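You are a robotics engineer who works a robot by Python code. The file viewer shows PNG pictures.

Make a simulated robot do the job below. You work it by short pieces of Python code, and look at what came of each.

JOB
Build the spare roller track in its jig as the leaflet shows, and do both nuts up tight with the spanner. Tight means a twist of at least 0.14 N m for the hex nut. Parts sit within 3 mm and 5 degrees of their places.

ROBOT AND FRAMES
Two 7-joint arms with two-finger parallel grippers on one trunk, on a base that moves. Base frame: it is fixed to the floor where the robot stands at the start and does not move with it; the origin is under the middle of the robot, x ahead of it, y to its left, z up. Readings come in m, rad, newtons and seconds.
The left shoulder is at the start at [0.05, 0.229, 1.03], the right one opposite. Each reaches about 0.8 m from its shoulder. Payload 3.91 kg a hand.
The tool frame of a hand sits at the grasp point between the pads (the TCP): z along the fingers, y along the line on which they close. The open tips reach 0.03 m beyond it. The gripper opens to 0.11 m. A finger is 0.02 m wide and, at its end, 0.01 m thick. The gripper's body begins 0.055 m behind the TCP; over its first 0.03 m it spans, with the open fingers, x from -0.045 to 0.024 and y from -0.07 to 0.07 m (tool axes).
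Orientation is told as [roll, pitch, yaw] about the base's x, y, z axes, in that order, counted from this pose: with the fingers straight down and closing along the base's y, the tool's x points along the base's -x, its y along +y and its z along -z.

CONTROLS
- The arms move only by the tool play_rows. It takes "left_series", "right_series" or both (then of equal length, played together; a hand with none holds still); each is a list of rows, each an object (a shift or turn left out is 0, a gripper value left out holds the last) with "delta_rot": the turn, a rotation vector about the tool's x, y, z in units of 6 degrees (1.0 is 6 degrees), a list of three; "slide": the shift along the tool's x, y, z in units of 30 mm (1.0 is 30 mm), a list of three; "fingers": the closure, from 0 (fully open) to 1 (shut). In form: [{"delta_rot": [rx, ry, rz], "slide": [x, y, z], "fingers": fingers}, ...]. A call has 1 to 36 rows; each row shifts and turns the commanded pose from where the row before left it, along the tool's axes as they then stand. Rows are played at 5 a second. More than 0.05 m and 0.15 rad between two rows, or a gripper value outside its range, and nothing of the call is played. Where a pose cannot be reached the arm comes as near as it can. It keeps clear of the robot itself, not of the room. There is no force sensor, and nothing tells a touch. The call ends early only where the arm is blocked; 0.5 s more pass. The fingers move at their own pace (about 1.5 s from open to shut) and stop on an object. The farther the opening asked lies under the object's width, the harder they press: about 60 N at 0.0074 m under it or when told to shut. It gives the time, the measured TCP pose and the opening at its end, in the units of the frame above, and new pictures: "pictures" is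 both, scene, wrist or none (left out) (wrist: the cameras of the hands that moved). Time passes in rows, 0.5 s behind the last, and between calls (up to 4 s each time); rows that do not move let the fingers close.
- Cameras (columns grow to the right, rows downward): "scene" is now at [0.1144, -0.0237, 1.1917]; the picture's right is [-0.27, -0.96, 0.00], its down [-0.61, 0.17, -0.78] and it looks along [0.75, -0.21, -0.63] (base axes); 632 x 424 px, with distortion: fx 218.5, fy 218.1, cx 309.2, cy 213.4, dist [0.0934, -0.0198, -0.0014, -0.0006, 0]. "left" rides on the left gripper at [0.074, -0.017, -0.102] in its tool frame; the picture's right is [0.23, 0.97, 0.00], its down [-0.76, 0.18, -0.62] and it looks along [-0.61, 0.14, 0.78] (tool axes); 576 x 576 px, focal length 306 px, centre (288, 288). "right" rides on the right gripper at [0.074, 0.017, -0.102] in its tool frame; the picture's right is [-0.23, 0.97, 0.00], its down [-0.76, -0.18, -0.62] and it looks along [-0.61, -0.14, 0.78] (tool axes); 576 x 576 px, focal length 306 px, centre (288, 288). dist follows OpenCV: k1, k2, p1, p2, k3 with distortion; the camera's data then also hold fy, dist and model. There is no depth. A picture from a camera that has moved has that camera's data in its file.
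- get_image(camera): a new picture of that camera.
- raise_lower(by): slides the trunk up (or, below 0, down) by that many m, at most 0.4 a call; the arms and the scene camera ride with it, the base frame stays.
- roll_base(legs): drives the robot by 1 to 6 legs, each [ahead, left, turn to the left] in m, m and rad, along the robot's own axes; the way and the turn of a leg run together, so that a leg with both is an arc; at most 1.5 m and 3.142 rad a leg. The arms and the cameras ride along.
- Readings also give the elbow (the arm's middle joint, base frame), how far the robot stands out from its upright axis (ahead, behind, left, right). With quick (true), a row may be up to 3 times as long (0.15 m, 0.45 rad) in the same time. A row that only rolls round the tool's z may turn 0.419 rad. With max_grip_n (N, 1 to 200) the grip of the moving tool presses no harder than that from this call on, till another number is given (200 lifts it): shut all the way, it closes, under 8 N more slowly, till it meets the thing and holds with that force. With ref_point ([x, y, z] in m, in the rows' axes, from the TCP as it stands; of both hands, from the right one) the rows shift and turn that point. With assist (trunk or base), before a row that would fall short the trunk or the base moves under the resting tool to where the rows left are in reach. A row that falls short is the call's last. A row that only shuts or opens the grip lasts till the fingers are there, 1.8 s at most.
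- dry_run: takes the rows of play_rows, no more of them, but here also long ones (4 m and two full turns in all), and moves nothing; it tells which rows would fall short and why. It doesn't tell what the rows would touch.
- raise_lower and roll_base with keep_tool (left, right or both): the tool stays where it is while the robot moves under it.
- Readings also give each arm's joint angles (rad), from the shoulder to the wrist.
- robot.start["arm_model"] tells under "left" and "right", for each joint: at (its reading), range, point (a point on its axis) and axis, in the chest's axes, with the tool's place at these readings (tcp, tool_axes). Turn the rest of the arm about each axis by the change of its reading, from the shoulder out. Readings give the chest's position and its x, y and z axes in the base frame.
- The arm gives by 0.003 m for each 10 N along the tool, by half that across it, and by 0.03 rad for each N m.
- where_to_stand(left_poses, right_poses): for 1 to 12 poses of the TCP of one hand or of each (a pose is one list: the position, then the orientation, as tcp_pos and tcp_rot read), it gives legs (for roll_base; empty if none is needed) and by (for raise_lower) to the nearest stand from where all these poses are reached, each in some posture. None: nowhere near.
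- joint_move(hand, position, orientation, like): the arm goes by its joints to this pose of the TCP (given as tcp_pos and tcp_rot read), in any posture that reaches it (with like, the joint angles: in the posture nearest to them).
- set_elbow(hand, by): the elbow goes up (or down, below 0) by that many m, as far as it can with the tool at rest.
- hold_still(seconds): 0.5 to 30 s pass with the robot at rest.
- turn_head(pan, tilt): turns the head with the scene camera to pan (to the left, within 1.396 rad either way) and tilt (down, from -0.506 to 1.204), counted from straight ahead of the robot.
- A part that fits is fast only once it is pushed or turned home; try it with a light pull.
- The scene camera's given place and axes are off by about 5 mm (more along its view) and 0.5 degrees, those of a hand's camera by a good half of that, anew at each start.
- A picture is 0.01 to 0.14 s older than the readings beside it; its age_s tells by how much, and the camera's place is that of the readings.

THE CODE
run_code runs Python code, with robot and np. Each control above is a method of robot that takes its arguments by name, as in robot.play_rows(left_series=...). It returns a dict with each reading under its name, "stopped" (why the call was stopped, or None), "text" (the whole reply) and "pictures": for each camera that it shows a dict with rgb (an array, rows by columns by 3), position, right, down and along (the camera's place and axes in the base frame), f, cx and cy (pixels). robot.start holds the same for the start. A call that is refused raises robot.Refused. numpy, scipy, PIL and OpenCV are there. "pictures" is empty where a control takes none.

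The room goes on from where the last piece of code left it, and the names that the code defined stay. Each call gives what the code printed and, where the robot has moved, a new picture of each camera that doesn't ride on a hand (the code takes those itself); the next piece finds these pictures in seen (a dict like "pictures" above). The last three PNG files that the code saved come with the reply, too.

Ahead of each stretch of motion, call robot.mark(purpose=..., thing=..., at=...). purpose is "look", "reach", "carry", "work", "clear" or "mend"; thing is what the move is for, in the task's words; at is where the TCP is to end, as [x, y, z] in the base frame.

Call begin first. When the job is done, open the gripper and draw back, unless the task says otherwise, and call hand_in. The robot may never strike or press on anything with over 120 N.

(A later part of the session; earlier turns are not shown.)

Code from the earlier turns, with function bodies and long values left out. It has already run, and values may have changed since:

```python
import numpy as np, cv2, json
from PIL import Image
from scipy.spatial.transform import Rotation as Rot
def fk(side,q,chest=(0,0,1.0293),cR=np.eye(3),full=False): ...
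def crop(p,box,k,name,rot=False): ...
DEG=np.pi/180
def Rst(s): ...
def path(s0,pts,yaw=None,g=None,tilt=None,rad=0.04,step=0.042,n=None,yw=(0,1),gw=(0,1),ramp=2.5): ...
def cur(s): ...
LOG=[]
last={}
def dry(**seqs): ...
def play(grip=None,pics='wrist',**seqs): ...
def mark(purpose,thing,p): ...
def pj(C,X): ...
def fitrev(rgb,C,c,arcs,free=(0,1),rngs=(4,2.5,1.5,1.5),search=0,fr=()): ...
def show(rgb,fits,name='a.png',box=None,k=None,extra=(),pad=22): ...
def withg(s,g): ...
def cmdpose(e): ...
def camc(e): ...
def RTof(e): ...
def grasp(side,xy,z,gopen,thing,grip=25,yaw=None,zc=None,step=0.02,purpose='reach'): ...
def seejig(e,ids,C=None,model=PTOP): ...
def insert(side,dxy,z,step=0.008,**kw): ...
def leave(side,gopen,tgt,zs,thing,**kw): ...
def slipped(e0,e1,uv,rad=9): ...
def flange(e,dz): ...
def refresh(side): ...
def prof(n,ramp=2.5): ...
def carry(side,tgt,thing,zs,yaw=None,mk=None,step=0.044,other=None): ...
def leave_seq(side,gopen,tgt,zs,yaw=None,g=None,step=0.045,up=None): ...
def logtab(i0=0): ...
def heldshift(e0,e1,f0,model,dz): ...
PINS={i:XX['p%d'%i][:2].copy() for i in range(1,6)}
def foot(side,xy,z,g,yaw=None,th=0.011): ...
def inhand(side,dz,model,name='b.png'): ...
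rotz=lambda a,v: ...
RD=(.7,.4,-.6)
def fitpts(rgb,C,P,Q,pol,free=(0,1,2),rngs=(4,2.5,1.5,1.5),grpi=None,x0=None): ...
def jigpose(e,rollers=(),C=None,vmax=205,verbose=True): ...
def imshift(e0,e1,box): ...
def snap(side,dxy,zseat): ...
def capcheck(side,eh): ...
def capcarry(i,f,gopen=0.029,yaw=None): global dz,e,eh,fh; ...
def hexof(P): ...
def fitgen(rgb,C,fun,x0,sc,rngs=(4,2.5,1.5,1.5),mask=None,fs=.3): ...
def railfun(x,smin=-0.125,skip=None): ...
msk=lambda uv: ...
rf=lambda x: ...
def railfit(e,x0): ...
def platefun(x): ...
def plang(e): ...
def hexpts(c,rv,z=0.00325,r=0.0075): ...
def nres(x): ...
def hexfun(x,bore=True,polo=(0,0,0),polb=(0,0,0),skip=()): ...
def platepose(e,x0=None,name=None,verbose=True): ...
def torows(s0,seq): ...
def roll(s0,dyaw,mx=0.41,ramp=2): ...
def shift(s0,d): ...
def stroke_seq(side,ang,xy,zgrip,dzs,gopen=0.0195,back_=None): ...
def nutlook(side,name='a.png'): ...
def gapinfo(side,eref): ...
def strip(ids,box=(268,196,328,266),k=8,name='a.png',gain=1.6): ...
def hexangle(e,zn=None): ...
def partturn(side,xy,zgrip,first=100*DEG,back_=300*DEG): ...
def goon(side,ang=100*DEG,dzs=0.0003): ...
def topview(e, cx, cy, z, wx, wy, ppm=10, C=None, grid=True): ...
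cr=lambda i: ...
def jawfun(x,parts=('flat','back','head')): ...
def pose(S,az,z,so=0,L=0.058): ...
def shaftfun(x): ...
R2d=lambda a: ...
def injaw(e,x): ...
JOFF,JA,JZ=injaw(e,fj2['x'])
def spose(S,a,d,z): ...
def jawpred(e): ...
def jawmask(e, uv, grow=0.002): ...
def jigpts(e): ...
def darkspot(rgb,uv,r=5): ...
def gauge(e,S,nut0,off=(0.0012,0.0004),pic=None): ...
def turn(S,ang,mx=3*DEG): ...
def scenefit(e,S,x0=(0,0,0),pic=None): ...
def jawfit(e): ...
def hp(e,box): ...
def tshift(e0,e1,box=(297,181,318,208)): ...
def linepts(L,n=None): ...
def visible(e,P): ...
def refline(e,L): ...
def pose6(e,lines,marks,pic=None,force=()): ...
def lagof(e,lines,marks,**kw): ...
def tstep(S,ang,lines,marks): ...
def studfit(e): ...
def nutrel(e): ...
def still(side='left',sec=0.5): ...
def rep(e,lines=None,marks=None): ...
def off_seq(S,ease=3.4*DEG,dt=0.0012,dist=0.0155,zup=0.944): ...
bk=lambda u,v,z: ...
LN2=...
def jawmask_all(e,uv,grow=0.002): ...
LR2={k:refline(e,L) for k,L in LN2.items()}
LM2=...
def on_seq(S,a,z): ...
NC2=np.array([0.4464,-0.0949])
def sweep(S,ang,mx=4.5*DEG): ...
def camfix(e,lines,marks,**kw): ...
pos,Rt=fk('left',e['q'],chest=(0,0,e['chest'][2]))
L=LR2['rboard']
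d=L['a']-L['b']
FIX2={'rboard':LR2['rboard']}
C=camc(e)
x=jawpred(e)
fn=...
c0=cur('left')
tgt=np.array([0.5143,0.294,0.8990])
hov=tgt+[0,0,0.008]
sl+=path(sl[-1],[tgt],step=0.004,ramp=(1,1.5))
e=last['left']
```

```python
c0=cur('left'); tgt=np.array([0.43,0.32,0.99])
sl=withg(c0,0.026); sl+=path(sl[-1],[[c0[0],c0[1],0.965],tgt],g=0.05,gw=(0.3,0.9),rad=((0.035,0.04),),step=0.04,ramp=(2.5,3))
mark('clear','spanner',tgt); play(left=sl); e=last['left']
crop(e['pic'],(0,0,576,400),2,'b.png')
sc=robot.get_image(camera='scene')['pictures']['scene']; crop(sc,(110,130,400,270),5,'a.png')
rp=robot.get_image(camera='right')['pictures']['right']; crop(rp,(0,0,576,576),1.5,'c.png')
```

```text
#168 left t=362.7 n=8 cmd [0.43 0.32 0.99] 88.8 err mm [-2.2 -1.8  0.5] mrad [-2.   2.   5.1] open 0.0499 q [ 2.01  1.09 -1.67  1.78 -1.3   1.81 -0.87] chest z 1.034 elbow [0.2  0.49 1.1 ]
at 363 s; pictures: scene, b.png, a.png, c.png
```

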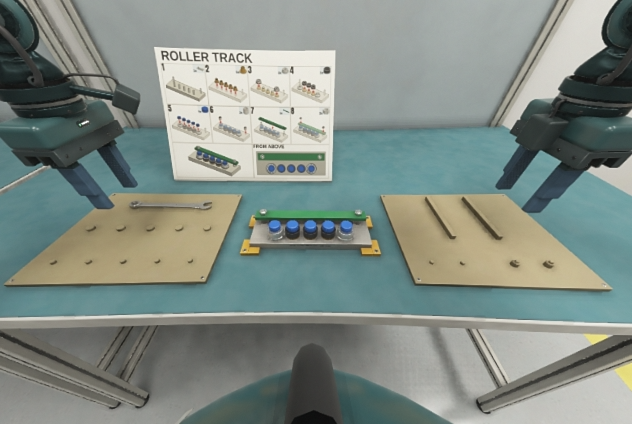

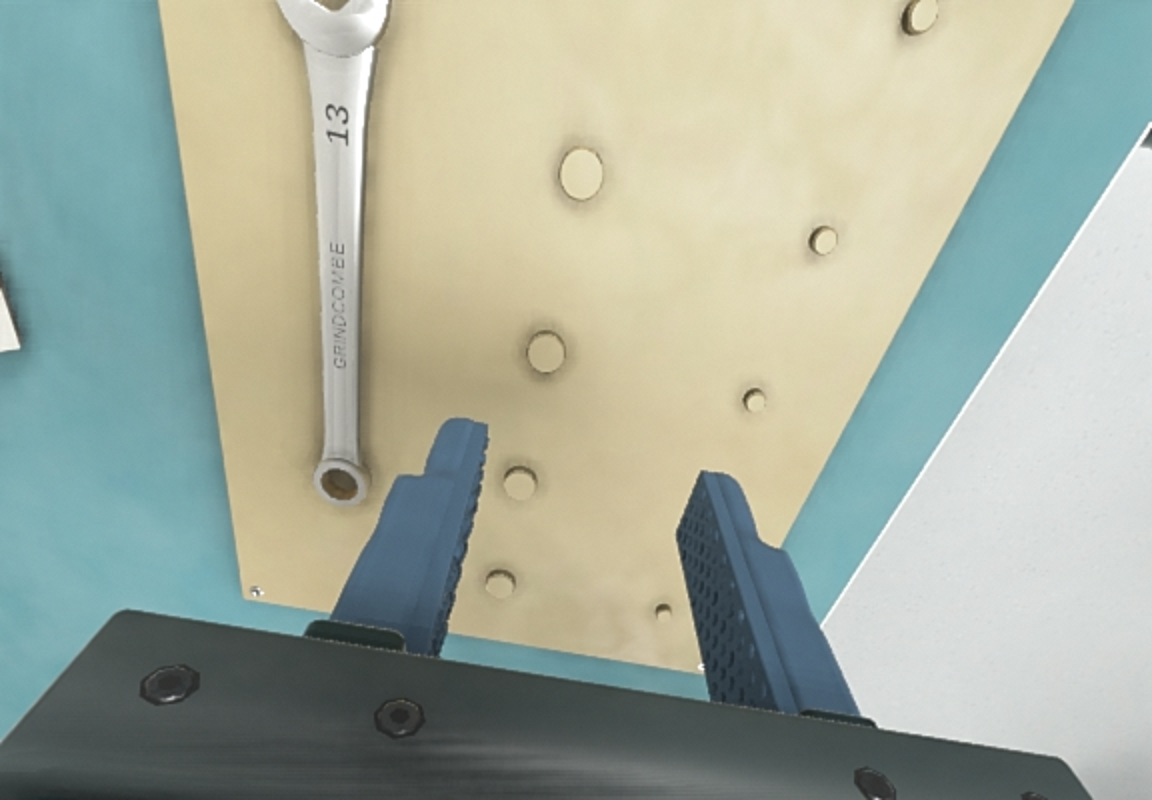

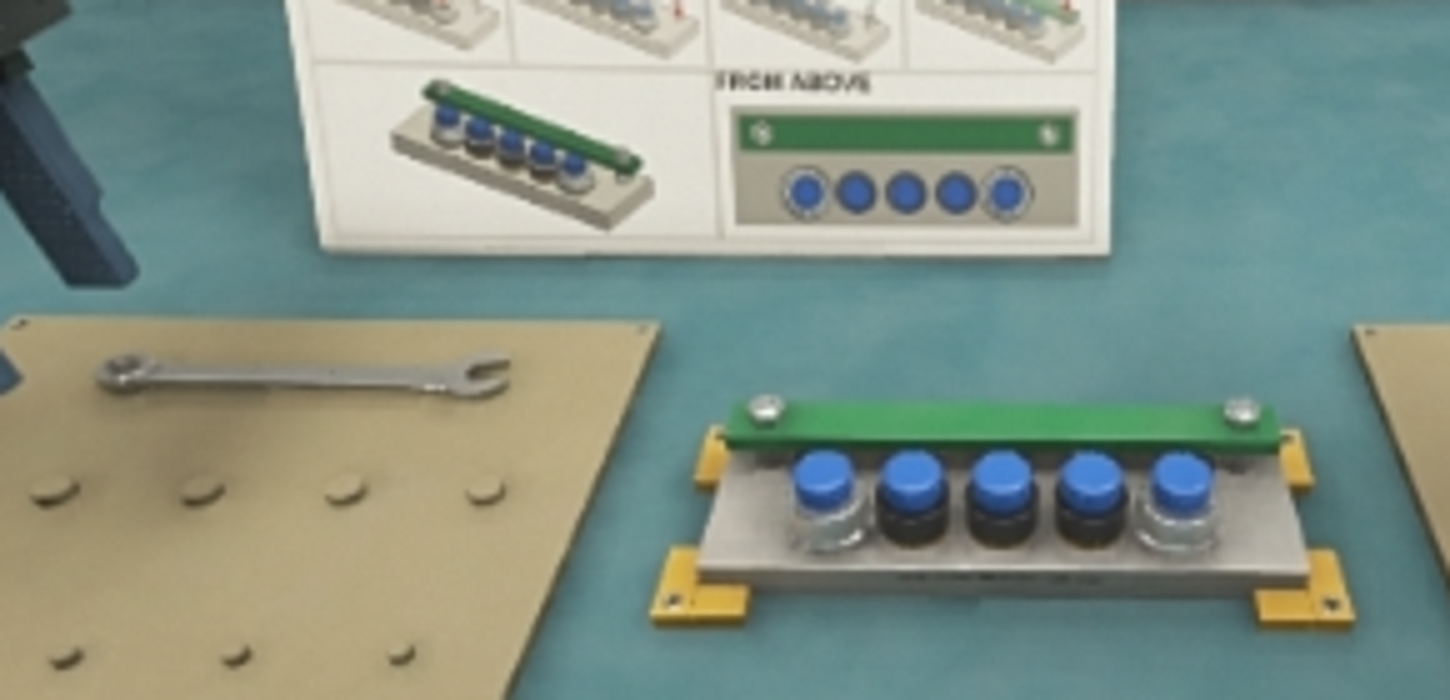

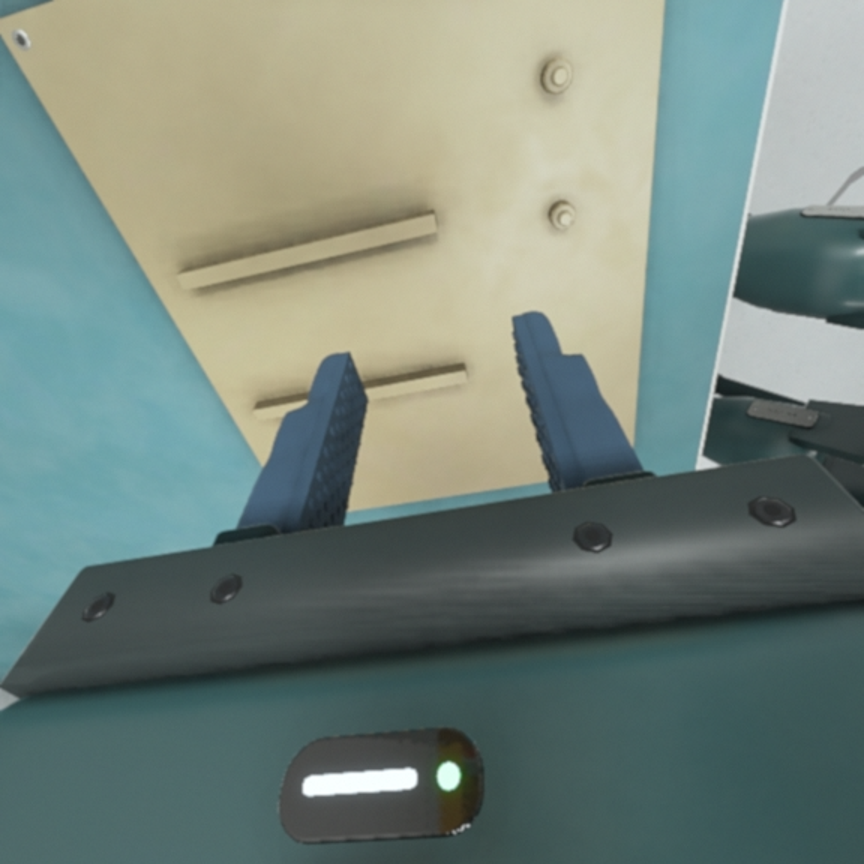

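```python
for i in (155,156,161):
    e=LOG[i]; C=camc(e); out={}; fits=[]
    for k in PINS:
        c=np.array([*PINS[k],0.8962]); uv=pj(C,(c+[0,0,0.0095])[None])[0]
        if not(30<uv[0]<560 and 25<uv[1]<300): continue
        f=fitrev(e['pic']['rgb'],C,c,[(10.8,0.3,-80,80,RD),(10.8,9.5,100,260,RD)],rngs=(4,2.5,1.5)); fits.append(f); out[k]=(np.round((f['c']-c)[:2]*1e3,1),round(f['rms'],2))
    print(i,out)
    if i==156: show(e['pic']['rgb'],fits,'a.png',box=(230,0,576,350),k=3)
r=robot.hold_still(seconds=1.0); print(r['left_opening'],r['right_opening'])
```

```text
155 {3: (array([-0.5,  0.2]), 0.06)}
156 {2: (array([-0.7,  3. ]), 0.06), 3: (array([-1.1,  2.4]), 0.09), 4: (array([-1.3,  1.9]), 0.11), 5: (array([-1.3,  1.8]), 0.19)}
box (230, 0, 576, 350) k 3
161 {4: (array([-1.3,  0.7]), 0.08), 5: (array([-1.5,  0.6]), 0.25)}
0.0499 0.0501
at 364 s; pictures: scene, a.png
```

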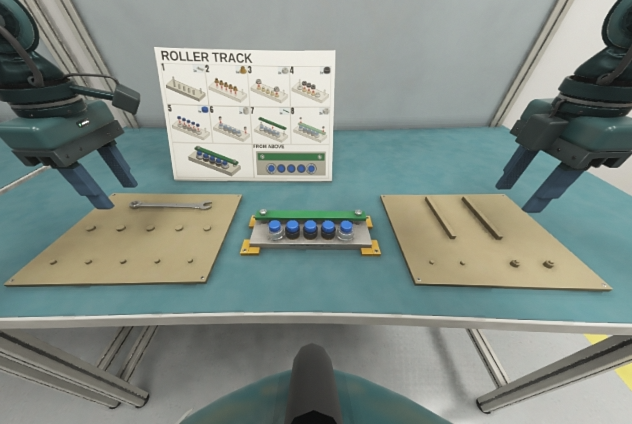

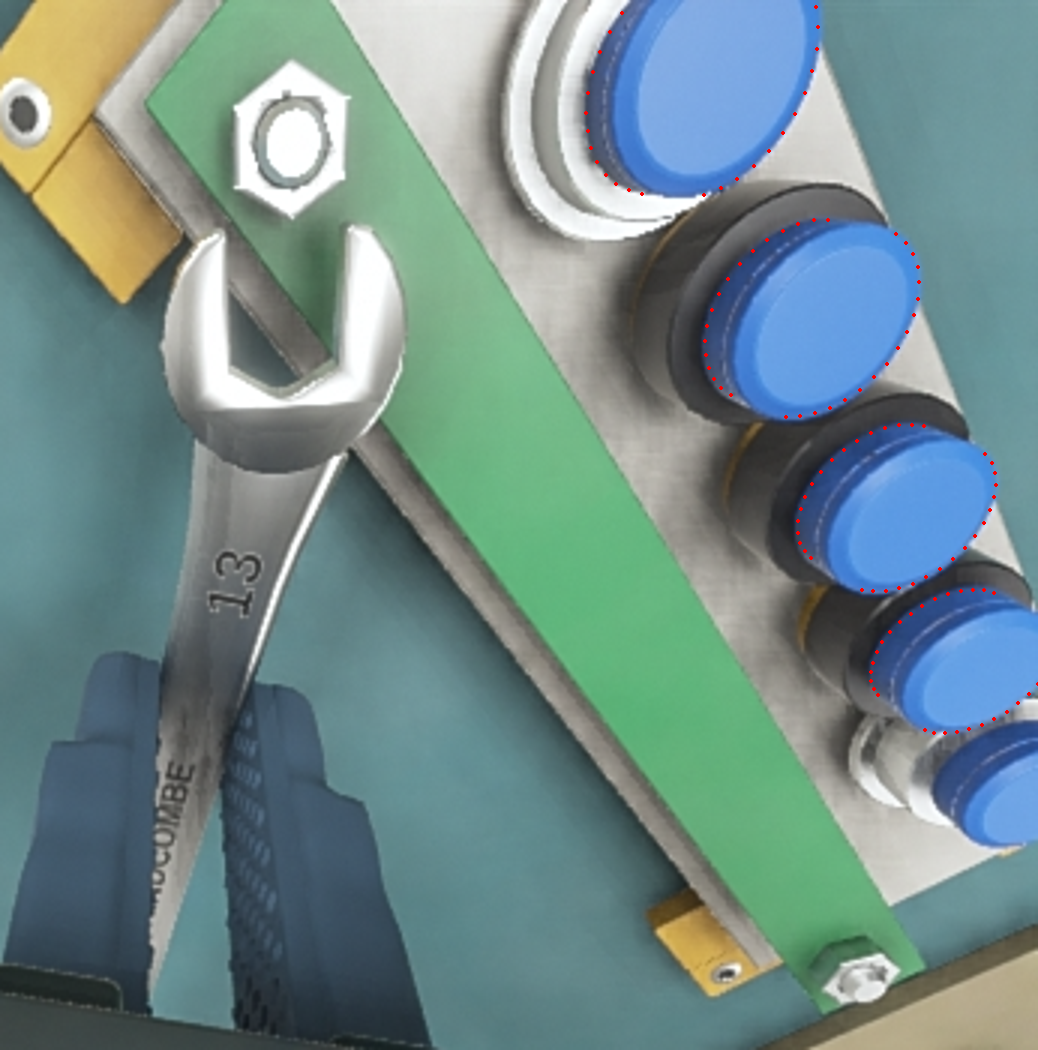

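Request:
hand_in()

```text
Handed in.
```

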